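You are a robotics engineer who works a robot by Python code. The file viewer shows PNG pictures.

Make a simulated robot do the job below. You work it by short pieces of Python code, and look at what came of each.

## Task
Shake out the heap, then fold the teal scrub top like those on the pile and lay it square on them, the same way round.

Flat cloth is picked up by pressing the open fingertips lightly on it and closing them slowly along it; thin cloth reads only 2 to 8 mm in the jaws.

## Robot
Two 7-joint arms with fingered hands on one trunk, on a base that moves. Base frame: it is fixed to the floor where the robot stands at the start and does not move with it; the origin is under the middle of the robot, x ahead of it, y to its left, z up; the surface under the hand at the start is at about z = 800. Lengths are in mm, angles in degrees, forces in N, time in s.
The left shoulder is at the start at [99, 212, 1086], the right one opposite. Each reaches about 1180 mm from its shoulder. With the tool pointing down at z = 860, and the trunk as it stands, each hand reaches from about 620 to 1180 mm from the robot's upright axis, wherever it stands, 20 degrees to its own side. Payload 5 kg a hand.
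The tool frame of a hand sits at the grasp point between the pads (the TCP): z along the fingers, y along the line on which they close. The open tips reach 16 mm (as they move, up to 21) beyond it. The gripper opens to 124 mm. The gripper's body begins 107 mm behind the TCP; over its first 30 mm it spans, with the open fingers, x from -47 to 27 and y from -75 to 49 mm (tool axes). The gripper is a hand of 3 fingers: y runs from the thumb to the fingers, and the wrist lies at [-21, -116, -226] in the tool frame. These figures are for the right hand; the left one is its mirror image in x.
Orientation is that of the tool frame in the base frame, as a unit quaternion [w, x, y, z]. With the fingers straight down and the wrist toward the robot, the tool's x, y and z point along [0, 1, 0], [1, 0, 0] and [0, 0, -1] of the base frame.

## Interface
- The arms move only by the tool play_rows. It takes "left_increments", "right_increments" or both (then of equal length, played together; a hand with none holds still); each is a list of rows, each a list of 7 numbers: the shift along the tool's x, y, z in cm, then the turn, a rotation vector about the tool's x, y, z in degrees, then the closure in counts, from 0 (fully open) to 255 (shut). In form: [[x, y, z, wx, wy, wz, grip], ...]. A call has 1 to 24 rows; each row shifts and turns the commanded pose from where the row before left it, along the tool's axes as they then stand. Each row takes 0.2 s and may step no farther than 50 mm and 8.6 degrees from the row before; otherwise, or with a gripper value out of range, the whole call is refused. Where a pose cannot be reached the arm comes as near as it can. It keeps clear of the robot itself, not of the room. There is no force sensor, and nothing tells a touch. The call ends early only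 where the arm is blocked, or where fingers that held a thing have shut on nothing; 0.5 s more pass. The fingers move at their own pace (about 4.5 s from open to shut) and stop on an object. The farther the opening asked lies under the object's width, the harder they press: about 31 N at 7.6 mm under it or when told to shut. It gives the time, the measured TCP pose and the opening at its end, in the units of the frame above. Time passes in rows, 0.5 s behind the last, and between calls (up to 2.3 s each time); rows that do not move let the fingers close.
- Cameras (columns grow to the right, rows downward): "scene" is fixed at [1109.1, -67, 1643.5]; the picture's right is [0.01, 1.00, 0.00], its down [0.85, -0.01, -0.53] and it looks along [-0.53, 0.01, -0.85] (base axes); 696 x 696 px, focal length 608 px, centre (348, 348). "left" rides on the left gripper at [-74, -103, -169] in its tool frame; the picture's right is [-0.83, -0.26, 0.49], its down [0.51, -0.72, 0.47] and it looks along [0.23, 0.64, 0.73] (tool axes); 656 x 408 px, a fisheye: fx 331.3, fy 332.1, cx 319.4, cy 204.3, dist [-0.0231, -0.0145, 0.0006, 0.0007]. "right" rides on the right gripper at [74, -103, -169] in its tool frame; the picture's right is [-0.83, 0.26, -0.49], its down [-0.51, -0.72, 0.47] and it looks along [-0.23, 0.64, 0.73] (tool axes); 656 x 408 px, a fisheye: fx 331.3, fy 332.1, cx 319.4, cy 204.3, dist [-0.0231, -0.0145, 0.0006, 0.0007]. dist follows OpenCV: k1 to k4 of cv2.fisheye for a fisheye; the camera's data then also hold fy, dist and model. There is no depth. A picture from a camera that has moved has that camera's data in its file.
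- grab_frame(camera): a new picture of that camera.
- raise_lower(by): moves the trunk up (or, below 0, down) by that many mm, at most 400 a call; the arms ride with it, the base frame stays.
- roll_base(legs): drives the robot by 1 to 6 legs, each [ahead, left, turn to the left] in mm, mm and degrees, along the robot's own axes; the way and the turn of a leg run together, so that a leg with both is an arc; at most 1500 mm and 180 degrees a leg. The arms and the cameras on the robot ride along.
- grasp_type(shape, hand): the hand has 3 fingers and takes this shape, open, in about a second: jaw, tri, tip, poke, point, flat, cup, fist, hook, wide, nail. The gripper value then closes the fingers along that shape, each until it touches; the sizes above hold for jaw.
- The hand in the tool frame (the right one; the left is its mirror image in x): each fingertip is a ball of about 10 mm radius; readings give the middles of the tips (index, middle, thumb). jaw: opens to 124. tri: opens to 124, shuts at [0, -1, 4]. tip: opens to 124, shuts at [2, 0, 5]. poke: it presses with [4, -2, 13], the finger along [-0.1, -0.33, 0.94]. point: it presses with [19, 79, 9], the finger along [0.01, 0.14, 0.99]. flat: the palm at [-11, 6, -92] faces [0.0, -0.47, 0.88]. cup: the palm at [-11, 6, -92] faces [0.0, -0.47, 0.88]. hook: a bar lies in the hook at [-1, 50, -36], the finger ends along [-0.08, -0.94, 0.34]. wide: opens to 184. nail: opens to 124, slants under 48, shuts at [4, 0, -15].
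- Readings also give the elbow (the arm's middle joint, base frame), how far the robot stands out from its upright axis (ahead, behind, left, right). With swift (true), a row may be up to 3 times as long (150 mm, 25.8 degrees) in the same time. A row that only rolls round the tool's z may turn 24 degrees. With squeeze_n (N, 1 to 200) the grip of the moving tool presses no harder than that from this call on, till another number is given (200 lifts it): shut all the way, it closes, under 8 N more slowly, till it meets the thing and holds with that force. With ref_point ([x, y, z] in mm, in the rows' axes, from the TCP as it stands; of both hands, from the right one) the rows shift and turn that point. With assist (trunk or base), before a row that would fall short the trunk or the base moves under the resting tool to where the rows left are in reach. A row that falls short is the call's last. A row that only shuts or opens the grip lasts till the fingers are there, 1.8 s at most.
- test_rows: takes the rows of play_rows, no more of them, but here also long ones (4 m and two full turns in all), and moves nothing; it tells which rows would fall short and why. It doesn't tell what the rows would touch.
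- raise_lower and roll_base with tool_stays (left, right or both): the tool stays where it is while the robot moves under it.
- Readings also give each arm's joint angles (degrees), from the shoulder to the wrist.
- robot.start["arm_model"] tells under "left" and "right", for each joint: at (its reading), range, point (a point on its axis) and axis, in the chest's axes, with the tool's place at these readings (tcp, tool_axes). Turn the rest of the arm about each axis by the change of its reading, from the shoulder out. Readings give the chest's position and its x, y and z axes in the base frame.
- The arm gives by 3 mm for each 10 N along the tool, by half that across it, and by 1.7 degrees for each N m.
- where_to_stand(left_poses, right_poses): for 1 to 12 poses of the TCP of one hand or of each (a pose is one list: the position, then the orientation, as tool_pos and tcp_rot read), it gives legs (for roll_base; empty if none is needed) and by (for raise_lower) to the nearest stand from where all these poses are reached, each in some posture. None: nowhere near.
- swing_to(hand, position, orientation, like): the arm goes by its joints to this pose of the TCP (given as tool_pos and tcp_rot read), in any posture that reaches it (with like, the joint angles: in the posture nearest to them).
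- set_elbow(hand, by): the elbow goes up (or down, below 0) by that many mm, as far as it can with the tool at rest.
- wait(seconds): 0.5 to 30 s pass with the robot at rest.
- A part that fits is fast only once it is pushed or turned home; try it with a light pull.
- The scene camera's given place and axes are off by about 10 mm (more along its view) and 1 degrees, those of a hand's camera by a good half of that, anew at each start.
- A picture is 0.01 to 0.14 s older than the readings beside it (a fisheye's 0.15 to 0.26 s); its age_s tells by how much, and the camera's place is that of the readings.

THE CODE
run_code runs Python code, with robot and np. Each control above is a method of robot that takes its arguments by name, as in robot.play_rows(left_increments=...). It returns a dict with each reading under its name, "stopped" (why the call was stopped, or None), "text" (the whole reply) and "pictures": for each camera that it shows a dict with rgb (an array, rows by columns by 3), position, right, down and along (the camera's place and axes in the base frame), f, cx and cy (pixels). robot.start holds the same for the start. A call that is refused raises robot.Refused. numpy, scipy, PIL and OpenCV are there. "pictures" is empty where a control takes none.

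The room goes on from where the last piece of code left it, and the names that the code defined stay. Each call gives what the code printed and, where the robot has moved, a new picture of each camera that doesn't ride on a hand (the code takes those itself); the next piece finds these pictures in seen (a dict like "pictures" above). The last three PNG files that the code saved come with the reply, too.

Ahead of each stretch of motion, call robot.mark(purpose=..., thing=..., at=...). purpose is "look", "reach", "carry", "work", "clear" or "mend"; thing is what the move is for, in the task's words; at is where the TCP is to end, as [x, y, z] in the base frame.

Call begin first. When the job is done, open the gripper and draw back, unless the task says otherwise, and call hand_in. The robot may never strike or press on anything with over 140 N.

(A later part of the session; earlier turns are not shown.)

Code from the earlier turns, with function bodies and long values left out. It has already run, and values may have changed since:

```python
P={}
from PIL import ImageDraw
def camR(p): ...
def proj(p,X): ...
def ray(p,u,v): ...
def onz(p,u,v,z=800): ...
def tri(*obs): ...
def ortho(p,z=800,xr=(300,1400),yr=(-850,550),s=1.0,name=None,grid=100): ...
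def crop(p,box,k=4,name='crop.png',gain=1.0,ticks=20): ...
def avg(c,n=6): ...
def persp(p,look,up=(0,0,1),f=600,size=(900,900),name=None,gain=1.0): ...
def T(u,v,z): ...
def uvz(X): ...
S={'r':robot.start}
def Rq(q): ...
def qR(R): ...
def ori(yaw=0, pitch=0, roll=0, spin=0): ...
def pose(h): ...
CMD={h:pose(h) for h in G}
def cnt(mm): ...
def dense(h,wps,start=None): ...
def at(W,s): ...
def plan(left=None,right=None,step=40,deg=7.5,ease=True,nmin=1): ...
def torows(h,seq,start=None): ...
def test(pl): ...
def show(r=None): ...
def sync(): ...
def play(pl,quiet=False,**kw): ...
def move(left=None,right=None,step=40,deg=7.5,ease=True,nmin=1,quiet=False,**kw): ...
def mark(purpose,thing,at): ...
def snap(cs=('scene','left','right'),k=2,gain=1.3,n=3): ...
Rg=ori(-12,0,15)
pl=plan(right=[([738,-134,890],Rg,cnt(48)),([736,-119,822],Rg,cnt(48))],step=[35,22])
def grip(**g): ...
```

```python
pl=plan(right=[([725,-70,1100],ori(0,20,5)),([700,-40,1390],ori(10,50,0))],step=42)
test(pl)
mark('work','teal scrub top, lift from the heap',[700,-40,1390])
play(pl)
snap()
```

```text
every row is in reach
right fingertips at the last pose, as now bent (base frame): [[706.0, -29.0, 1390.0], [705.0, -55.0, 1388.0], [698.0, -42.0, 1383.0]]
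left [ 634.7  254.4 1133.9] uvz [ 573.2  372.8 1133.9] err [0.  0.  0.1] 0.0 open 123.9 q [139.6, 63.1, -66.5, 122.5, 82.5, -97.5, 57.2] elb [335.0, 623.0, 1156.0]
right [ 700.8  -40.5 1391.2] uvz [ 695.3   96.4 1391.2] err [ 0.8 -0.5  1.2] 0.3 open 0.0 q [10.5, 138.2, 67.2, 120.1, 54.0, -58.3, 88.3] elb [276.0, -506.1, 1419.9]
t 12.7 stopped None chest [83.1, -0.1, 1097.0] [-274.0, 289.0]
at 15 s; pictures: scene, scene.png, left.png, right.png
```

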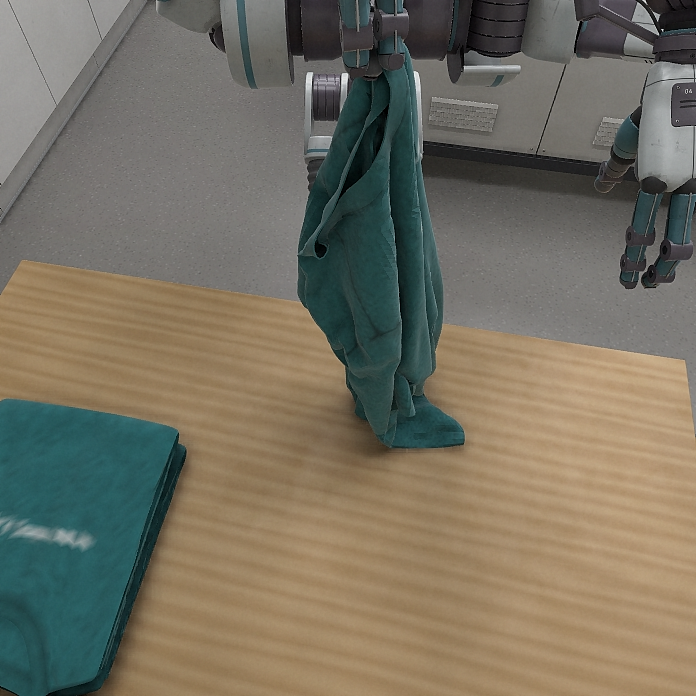

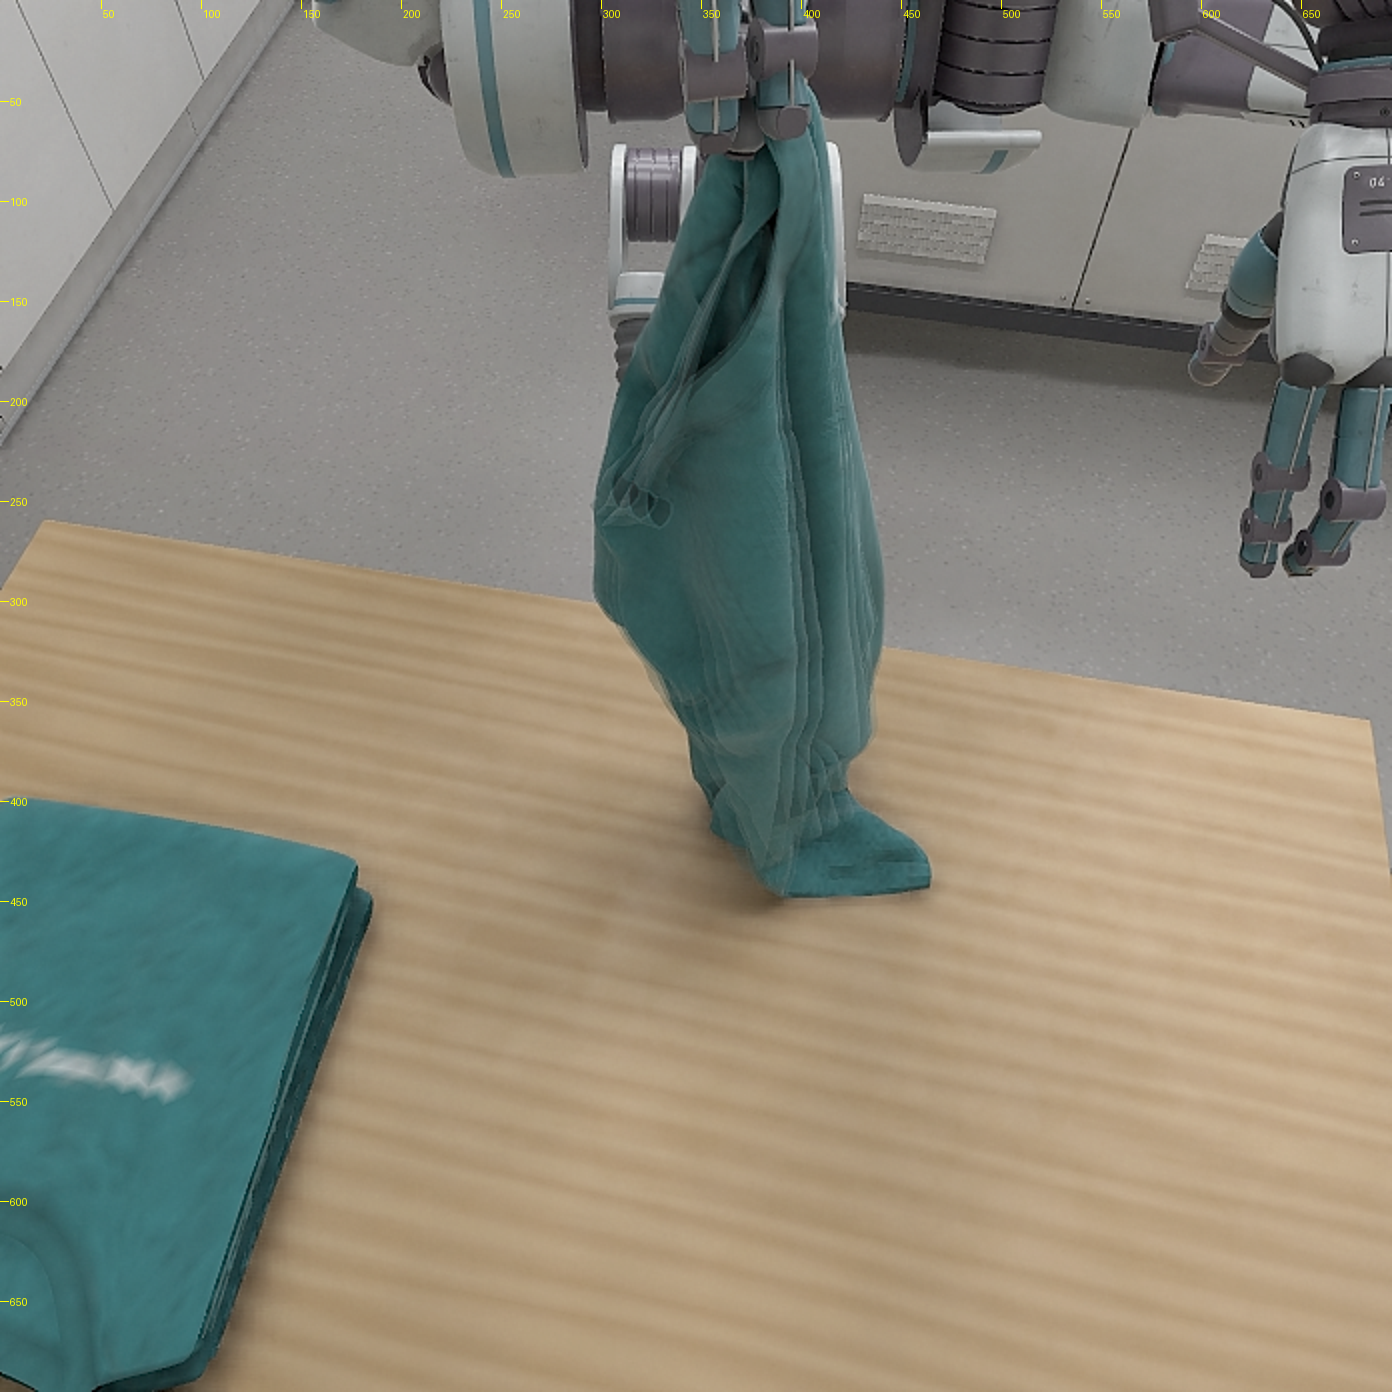

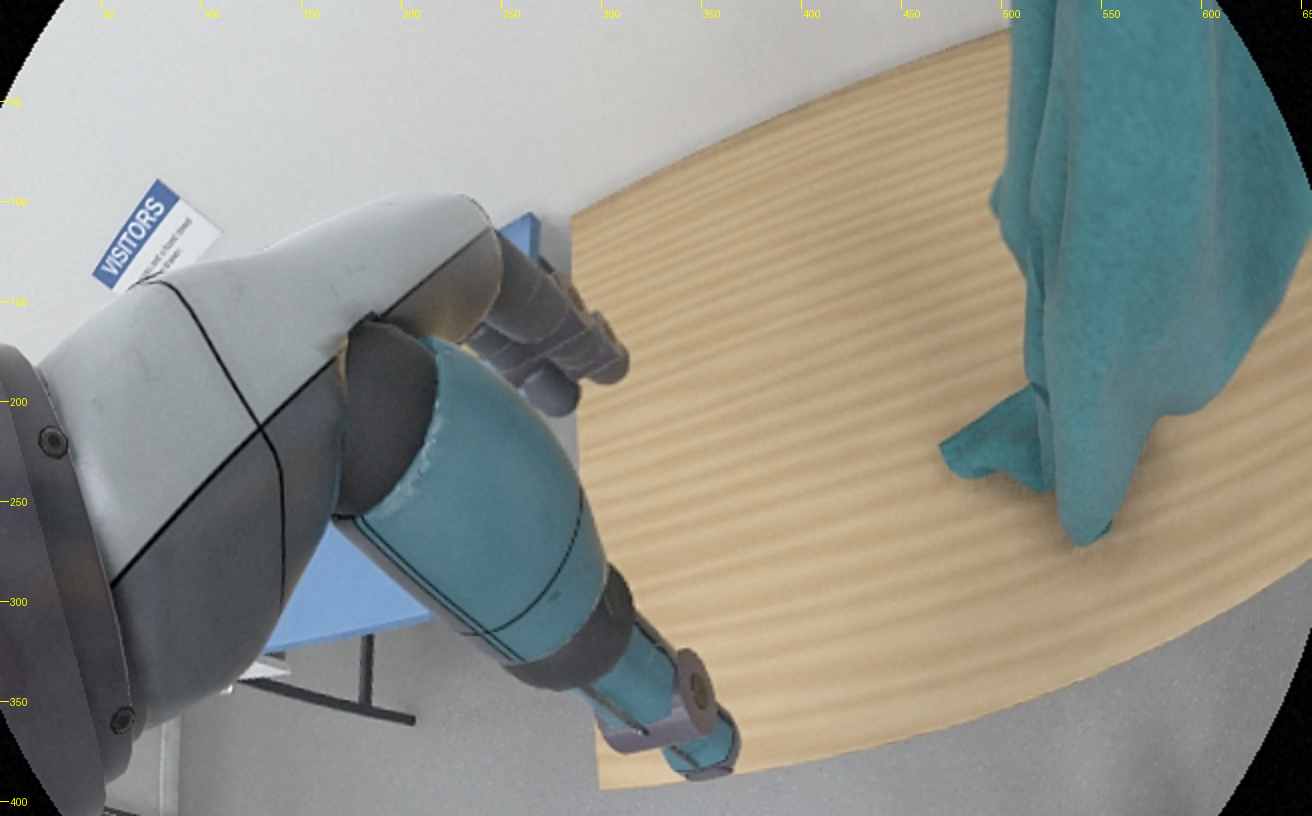

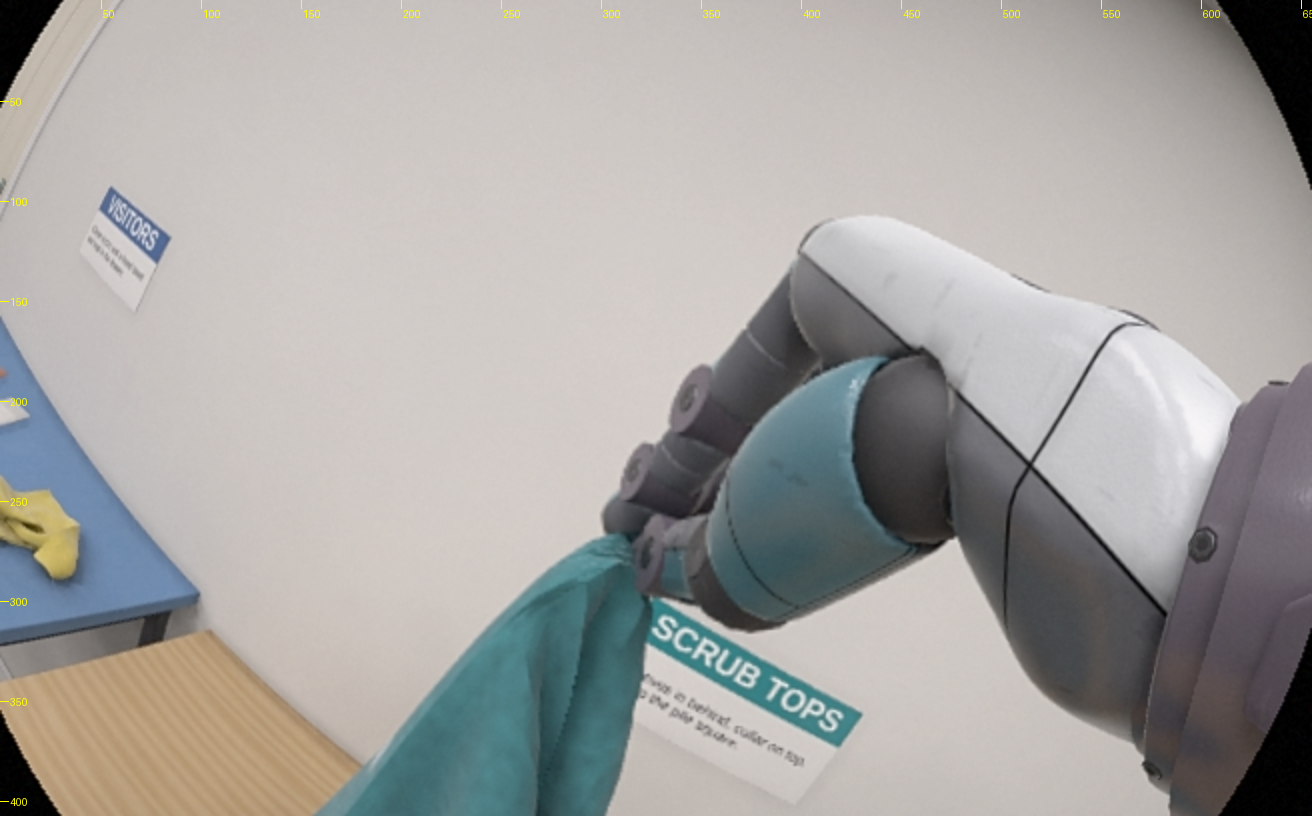

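```python
for c in P: P[c]=avg(c,2)
crop(P['scene'],(270,20,470,280),5.5,'a.png',1.7)
crop(P['scene'],(270,220,480,460),5.5,'b.png',1.7)
```

```text
at 15 s; pictures: a.png, b.png
```

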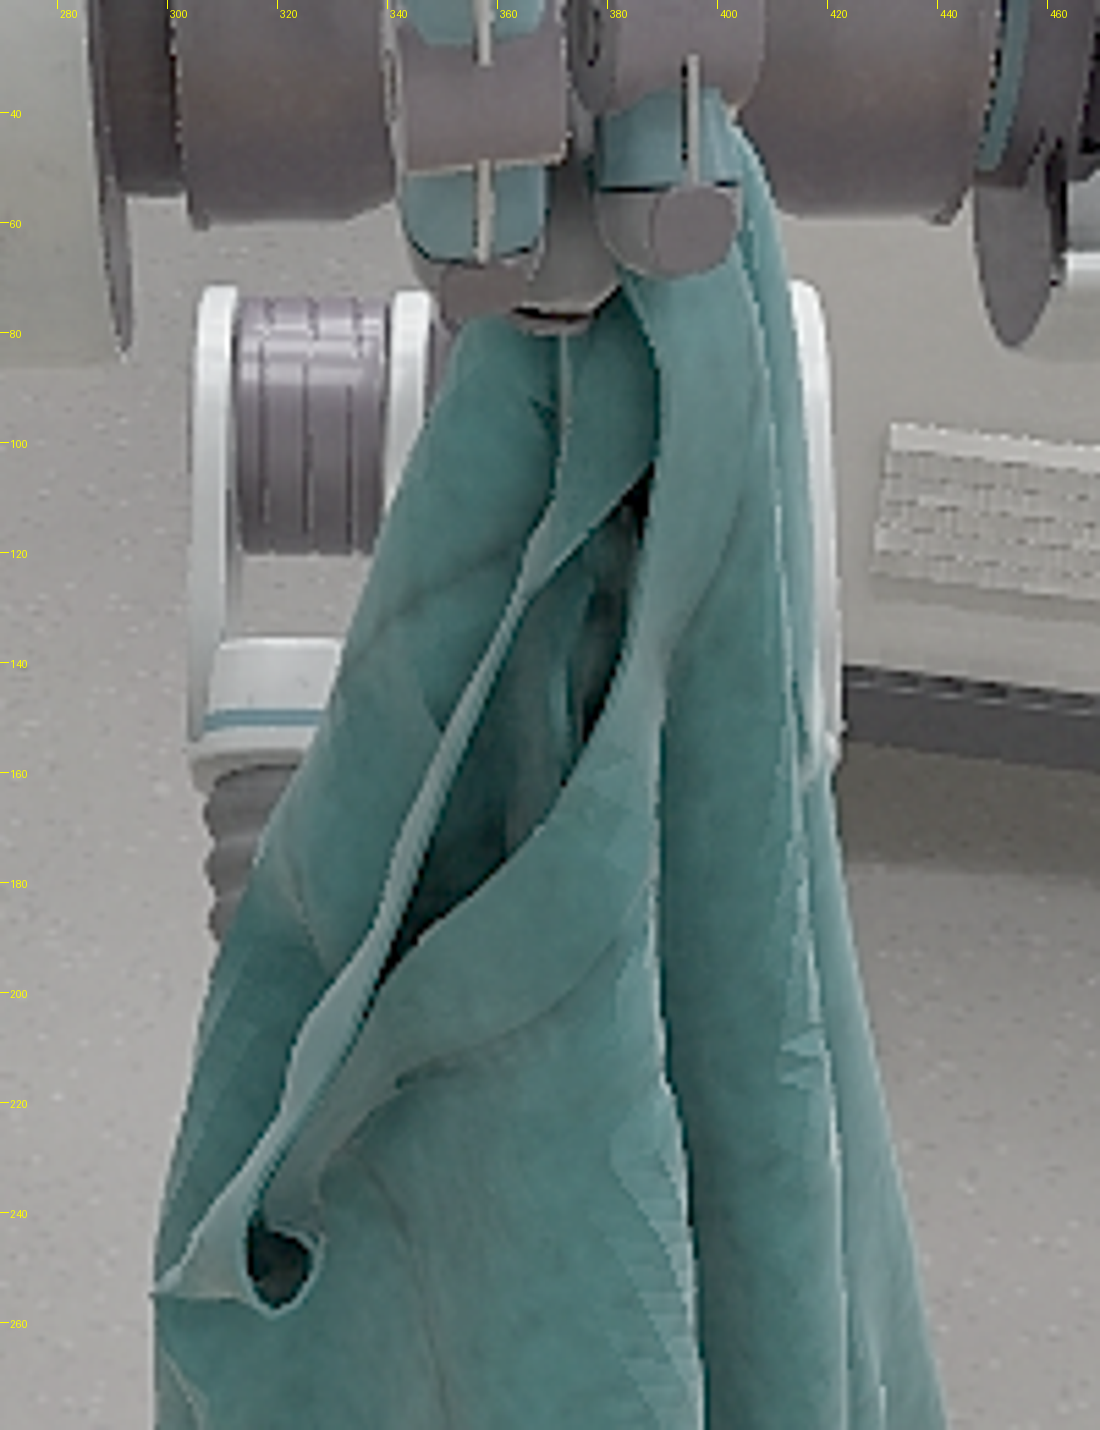

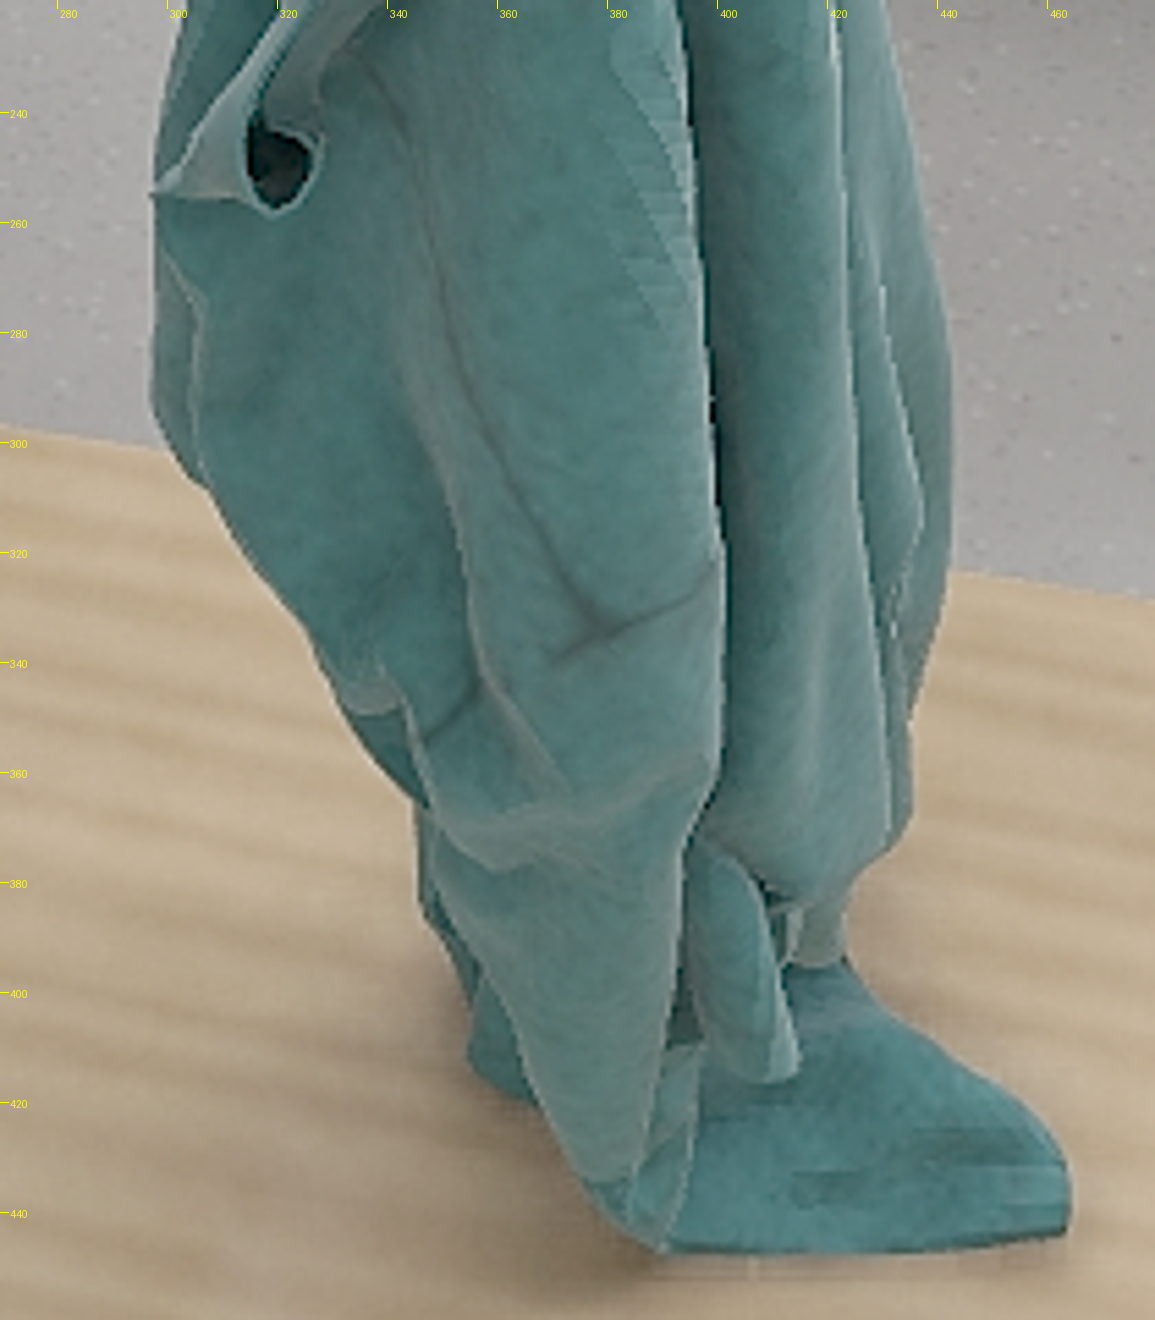

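```python
pl=plan(right=[([720,-50,1400],ori(85,45,0))],left=[([715,185,1140],ori(-5,0,-70),cnt(95))],deg=7)
test(pl)
```

```text
every row is in reach
left fingertips at the last pose, as now bent (base frame): [[785.0, 172.0, 1147.0], [786.0, 180.0, 1123.0], [643.0, 189.0, 1139.0]]
right fingertips at the last pose, as now bent (base frame): [[711.0, -43.0, 1400.0], [736.0, -49.0, 1398.0], [722.0, -53.0, 1393.0]]
at 15 s; pictures: scene
```

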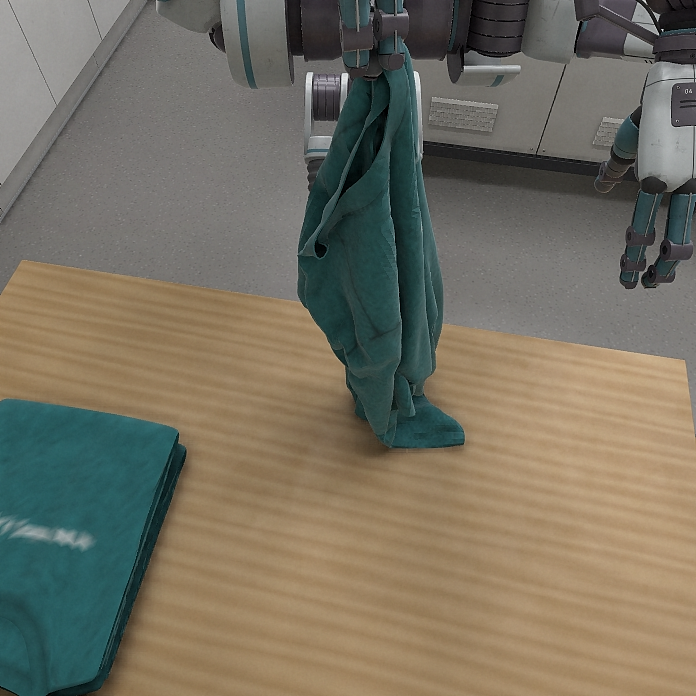

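```python
mark('reach','teal scrub top, free shoulder',[715,185,1140])
play(pl)
snap(('left','scene'),n=2)
for c in P: P[c]=avg(c,2)
crop(P['left'],(0,0,656,408),2,'left.png',1.4,50)
crop(P['scene'],(280,20,560,480),3,'scene.png',1.6)
```

```text
left [ 714.6  184.5 1140.2] uvz [ 665.2  319.8 1140.2] err [-0.4 -0.5  0.2] 0.1 open 96.5 q [111.1, 71.9, -57.7, 113.1, 118.4, -37.6, 52.3] elb [276.0, 657.0, 1058.0]
right [ 720.9  -51.2 1400.6] uvz [ 717.1   89.8 1400.6] err [ 0.9 -1.2  0.6] 0.5 open 0.0 q [-33.2, 135.5, 108.3, 82.6, 153.4, -56.5, -40.6] elb [436.9, -523.0, 1224.2]
t 17.6 stopped None chest [83.1, -0.2, 1097.3] [-274.0, 289.0]
at 19 s; pictures: scene, left.png, scene.png
```

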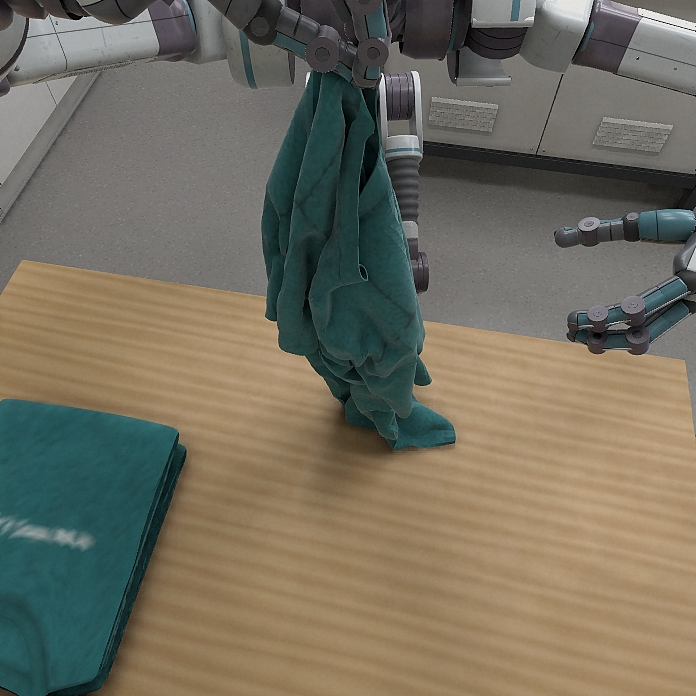

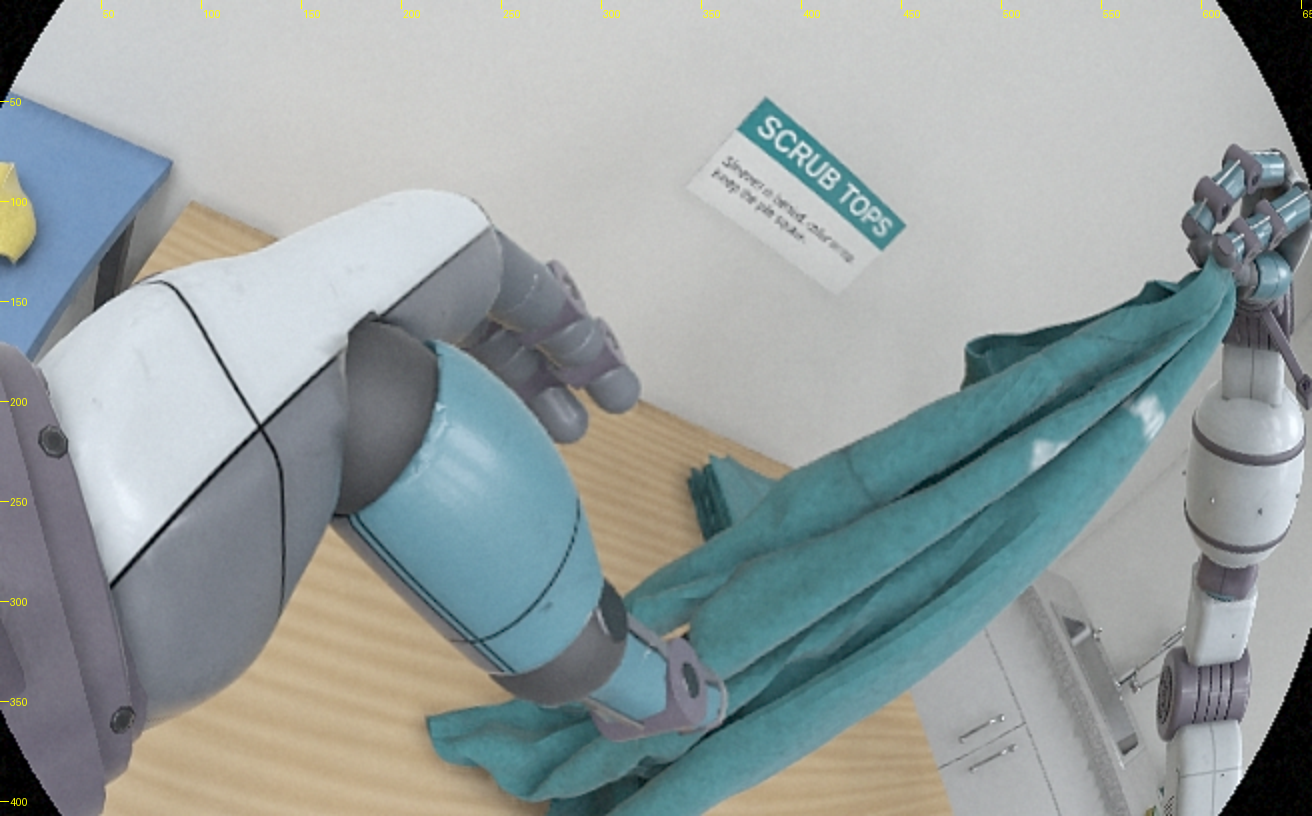

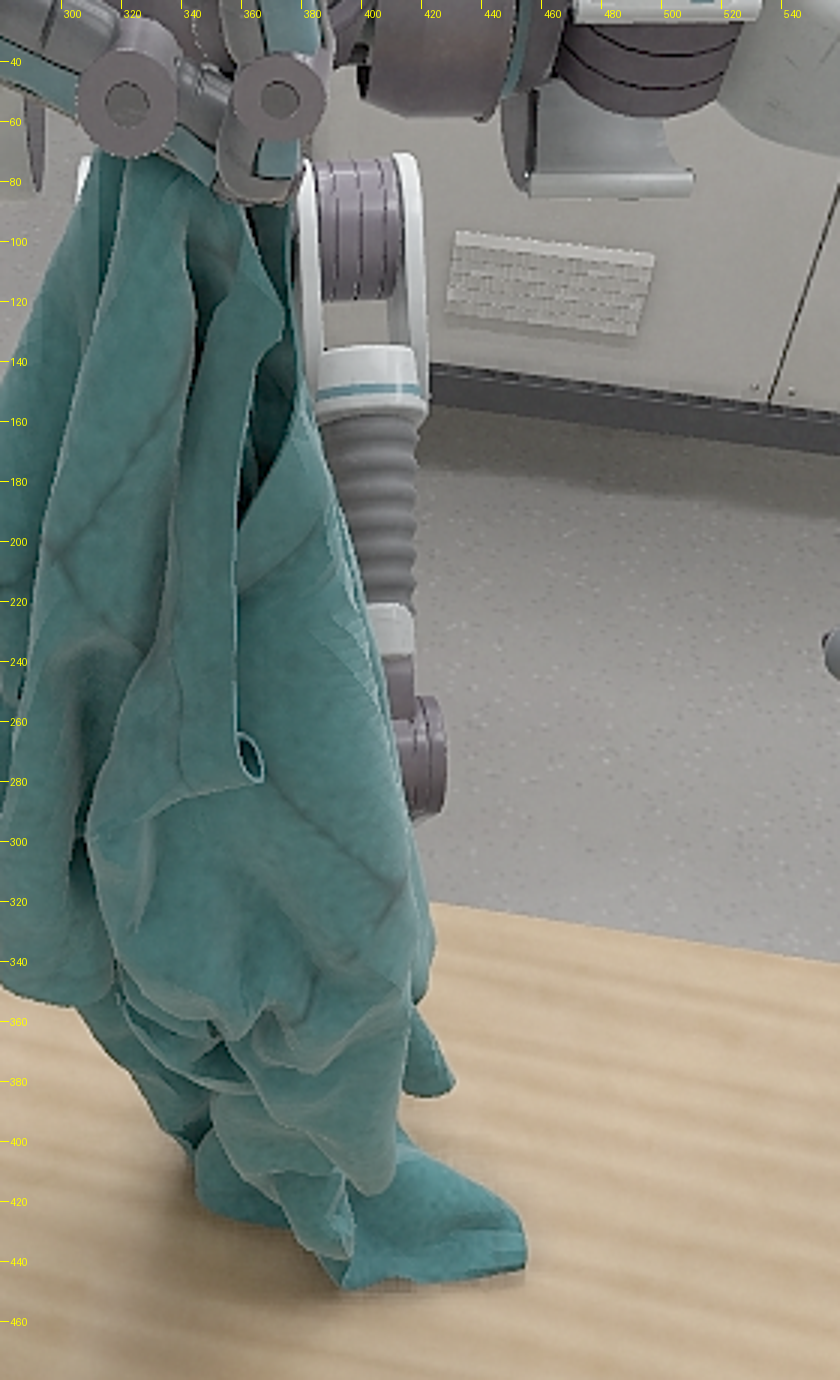

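```python
for c in ('left','scene'): P[c]=avg(c,3)
P2=dict(P)
def epi(im,box,k,pa,uv,pb,ds):
    d=ImageDraw.Draw(im); r=ray(pa,*uv)
    for t in ds:
        X=pa['position']+r*t; q=proj(pb,X); x=(q[0]-box[0]+.5)*k; y=(q[1]-box[1]+.5)*k
        d.ellipse([x-2,y-2,x+2,y+2],fill=(255,0,0)); d.text((x+4,y),'%d,%d,%d'%tuple(X),fill=(255,80,80))
    return im
box=(320,140,520,340)
im=crop(P['left'],box,6,None,1.5); epi(im,box,6,P['scene'],(412,314),P['left'],range(560,720,20)).save('a.png')
crop(P['scene'],(300,220,440,430),7,'b.png',1.7,10)
print(tri((P['scene'],363,271),(P['left'],486,173)))
```

```text
(array([ 792.3,  -48.3, 1247.4]), [5.1, 5.1])
at 19 s; pictures: a.png, b.png
```

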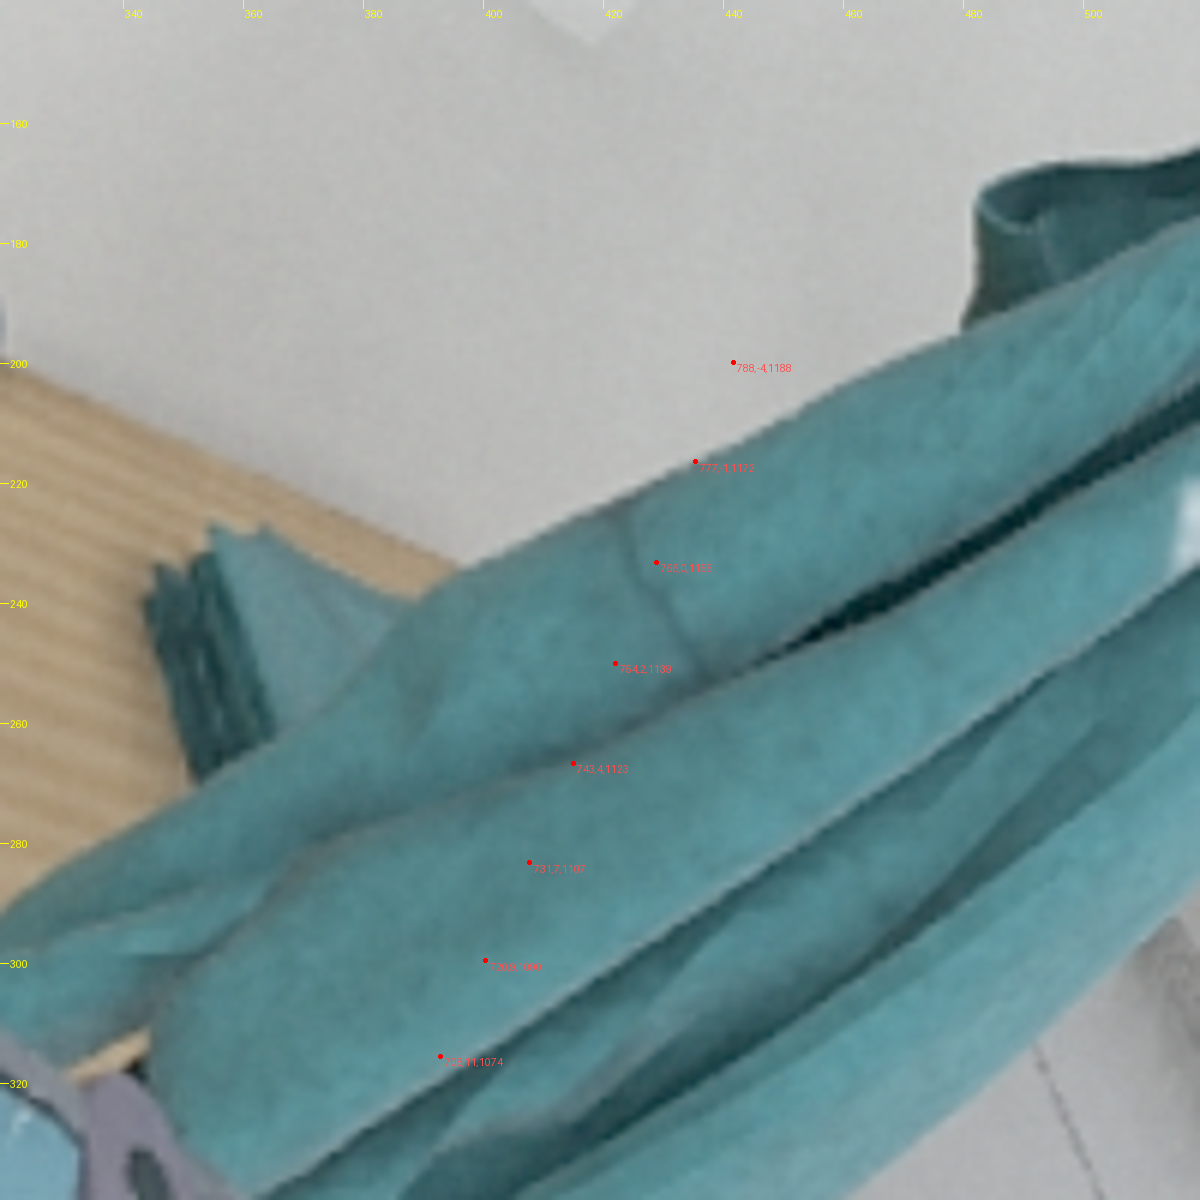

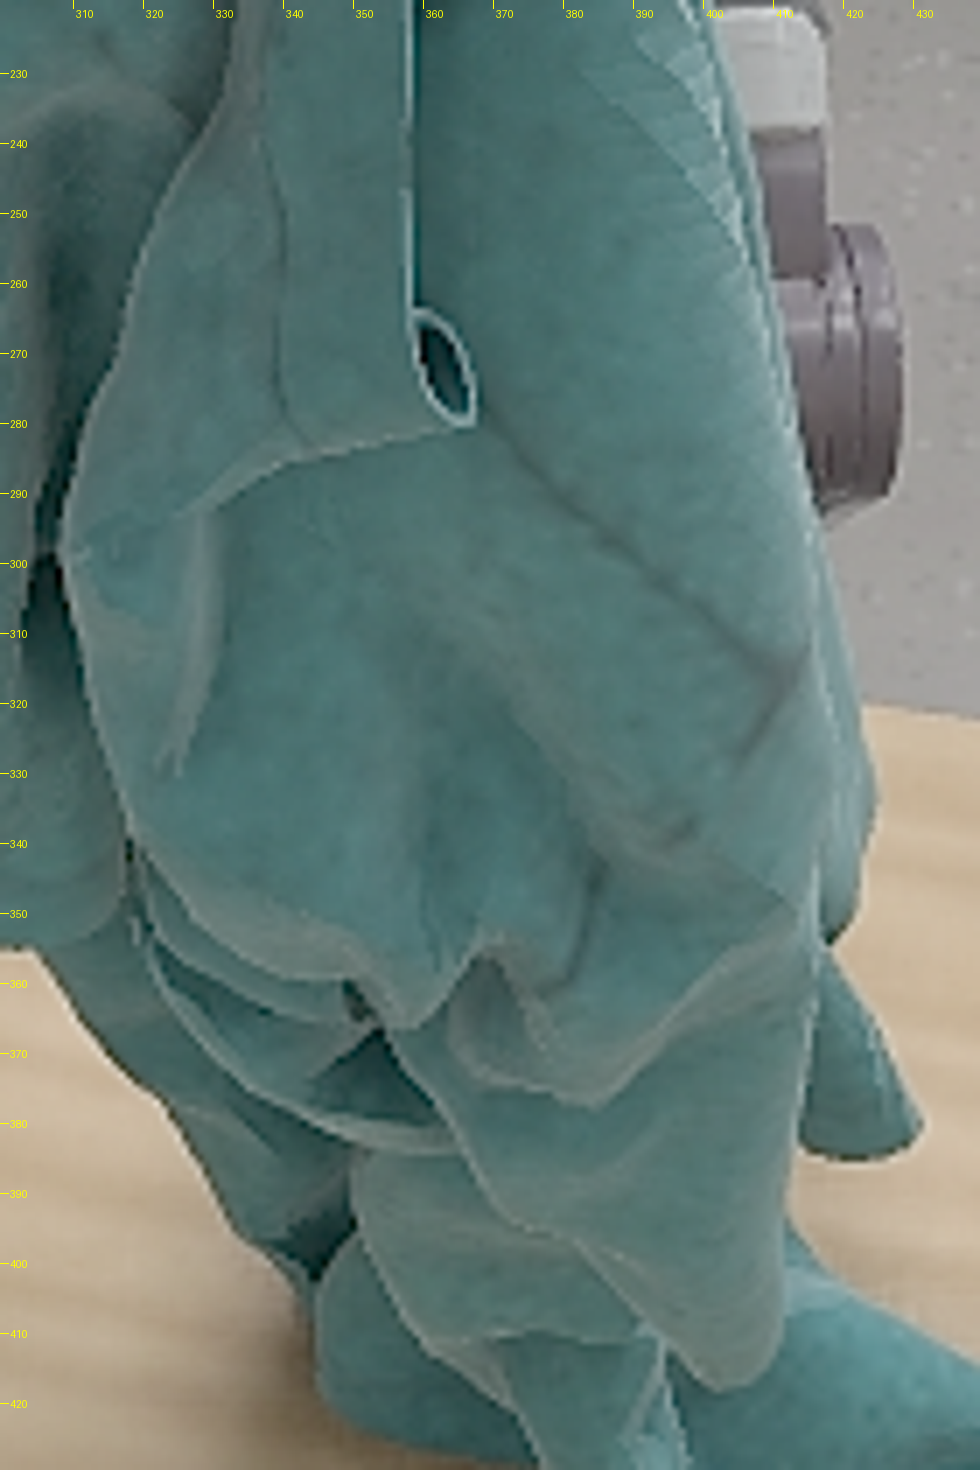

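```python
Rl=ori(-12,0,-75)
pl=plan(left=[([782,32,1170],Rl,cnt(44))],step=35)
test(pl)
mark('reach','teal scrub top, free shoulder',[772,-18,1158])
play(pl)
for c in ('left','scene'): P[c]=avg(c,2)
crop(P['left'],(200,80,560,408),3.5,'a.png',1.4)
crop(P['scene'],(300,200,560,430),5,'b.png',1.6)
print(S['r']['left_fingertips'])
```

```text
every row is in reach
left fingertips at the last pose, as now bent (base frame): [[836.0, 13.0, 1176.0], [838.0, 19.0, 1154.0], [723.0, 41.0, 1169.0]]
left [ 781.9   31.8 1170. ] uvz [ 760.8  183.1 1170. ] err [-0.1 -0.2  0. ] 0.1 open 42.9 q [116.0, 51.1, -61.4, 102.7, 112.5, -36.2, 57.8] elb [422.0, 564.1, 1046.0]
right [ 720.1  -50.3 1400.1] uvz [ 716.2   90.5 1400.1] err [ 0.1 -0.3  0.1] 0.3 open 0.0 q [-33.3, 135.4, 108.2, 82.8, 153.3, -56.3, -40.5] elb [437.0, -523.0, 1225.1]
t 20.2 stopped None chest [82.5, 0.1, 1098.4] [-274.0, 289.0]
[[-8.0, 29.8, 6.3], [15.5, 30.3, 4.6], [0.7, -32.0, 2.1]]
at 21 s; pictures: scene, a.png, b.png
```

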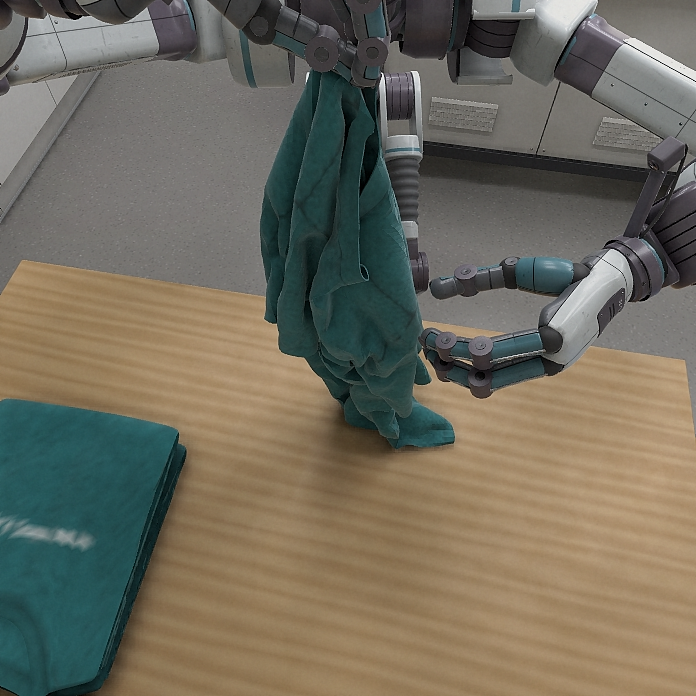

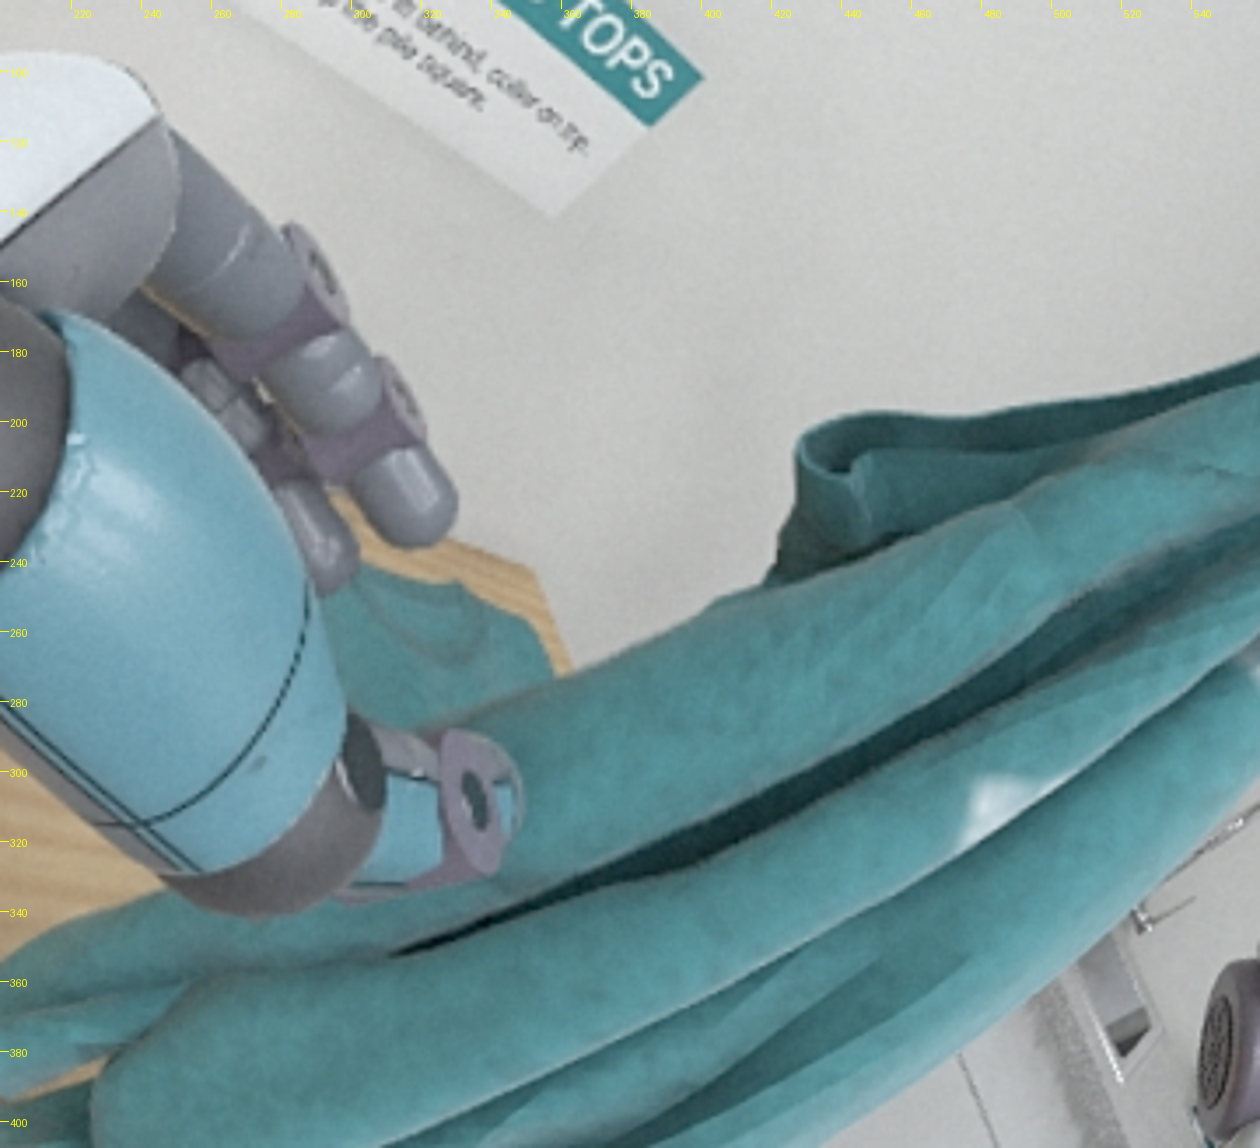

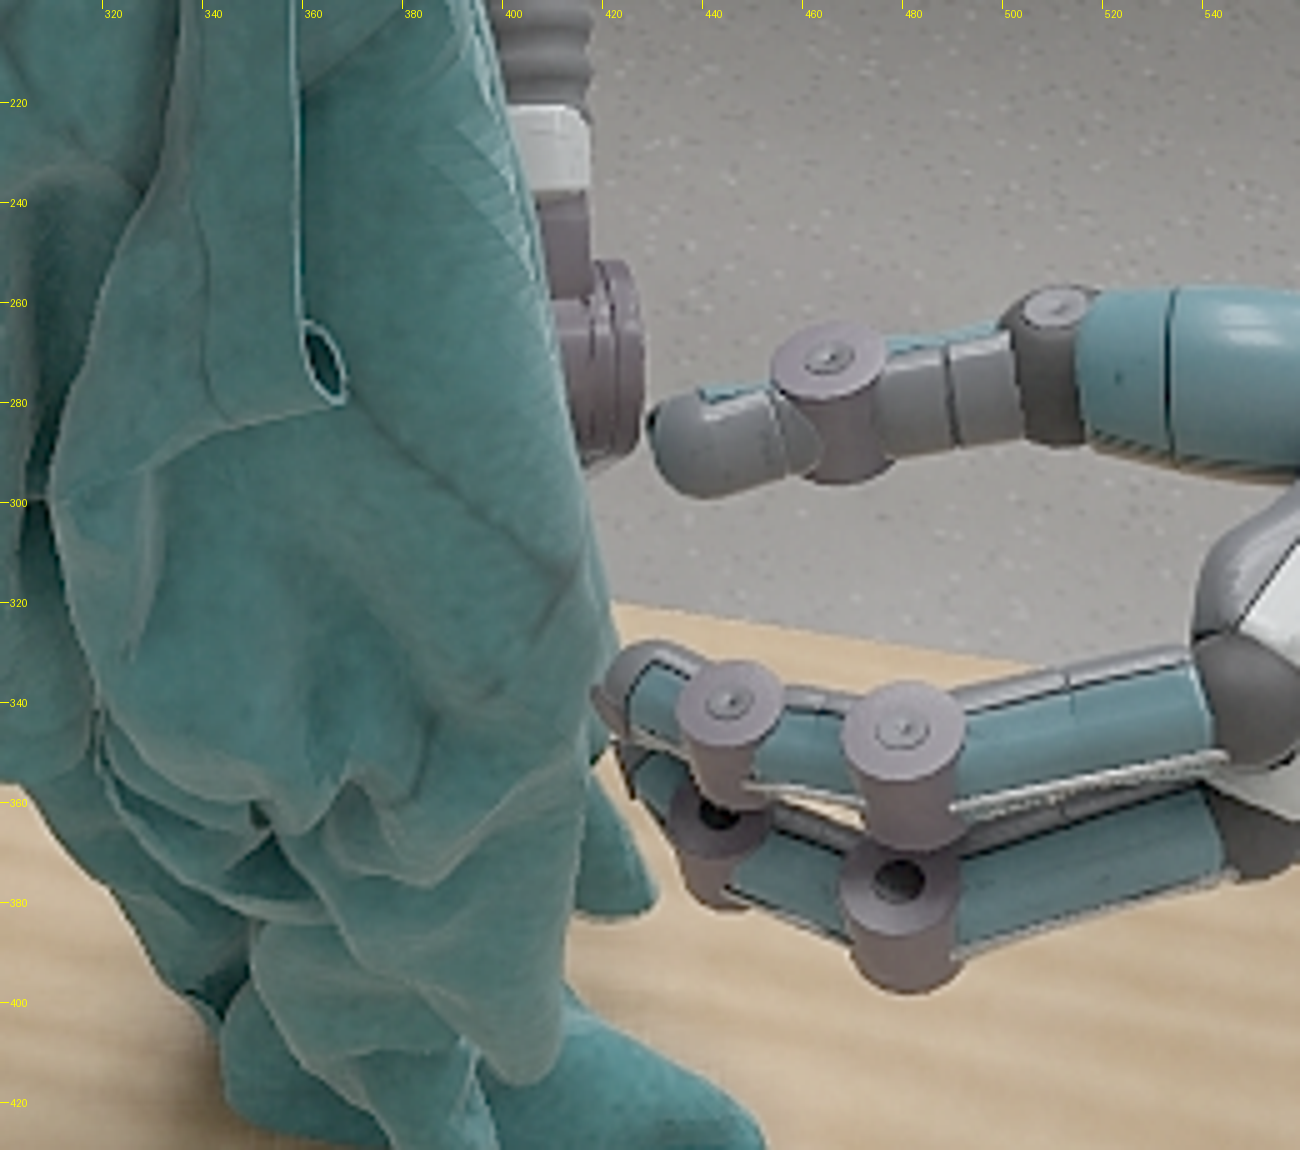

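```python
def tips(h):
    p,R=pose(h); return p+R.apply(np.array(S['r'][h+'_fingertips']))
print(tips('left').round(1)); print(proj(P['scene'],tips('left')).round(1)); print(proj(P['left'],tips('left')).round(1))
print('print',tri((P2['left'],522,226),(P['left'],482,310)))
print('loop',tri((P2['left'],486,173),(P['left'],436,207)))
for X in [(745,-5,1160),(735,-5,1160),(725,-5,1160),(770,-2,1155),(745,-15,1200),(735,-15,1200)]:
    print(X,proj(P2['left'],X).round(),proj(P['left'],X).round())
```

```text
[[ 809.4   17.6 1176.1]
 [ 811.4   25.  1153.8]
 [ 750.2   36.7 1168.8]]
[[436.1 339.8]
 [441.3 354.3]
 [449.2 292.7]]
[[315.3 232.9]
 [286.5 247.4]
 [326.6 317.4]]
print (array([ 707.6,   -6.2, 1242.2]), [1.9, 1.9])
loop (array([ 786.6,  -27.3, 1246.1]), [0.7, 0.7])
(745, -5, 1160) [443. 247.] [357. 323.]
(735, -5, 1160) [447. 254.] [363. 335.]
(725, -5, 1160) [452. 262.] [369. 348.]
(770, -2, 1155) [428. 231.] [334. 296.]
(745, -15, 1200) [474. 225.] [407. 294.]
(735, -15, 1200) [478. 232.] [414. 306.]
at 21 s; pictures: none, as the robot has not moved
```

```python
CAL=[(tips('left')[0],(429.5,337)),(tips('left')[2],(440,288))]
mark('reach','teal scrub top, free shoulder',[771,-18,1160])
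move(left=[([774,8,1165],Rl),([770,-18,1160],Rl)],step=18,quiet=True)
for c in ('left','scene'): P[c]=avg(c,1)
crop(P['left'],(200,150,500,408),3.5,'a.png',1.4)
crop(P['scene'],(300,200,560,430),5,'b.png',1.6)
show()
```

```text
left [ 769.8  -18.3 1159.7] uvz [ 758.7  131.6 1159.7] err [-0.2 -0.3 -0.3] 0.2 open 44.5 q [118.3, 48.7, -65.9, 105.5, 105.6, -31.9, 65.6] elb [438.1, 550.0, 1053.9]
right [ 720.5  -50.7 1400.3] uvz [ 716.6   90.2 1400.3] err [ 0.5 -0.7  0.3] 0.3 open 0.0 q [-33.2, 135.5, 108.2, 82.8, 153.3, -56.3, -40.5] elb [437.0, -523.0, 1225.1]
t 21.9 stopped None chest [83.0, -0.2, 1098.0] [-274.0, 289.0]
at 22 s; pictures: scene, a.png, b.png
```

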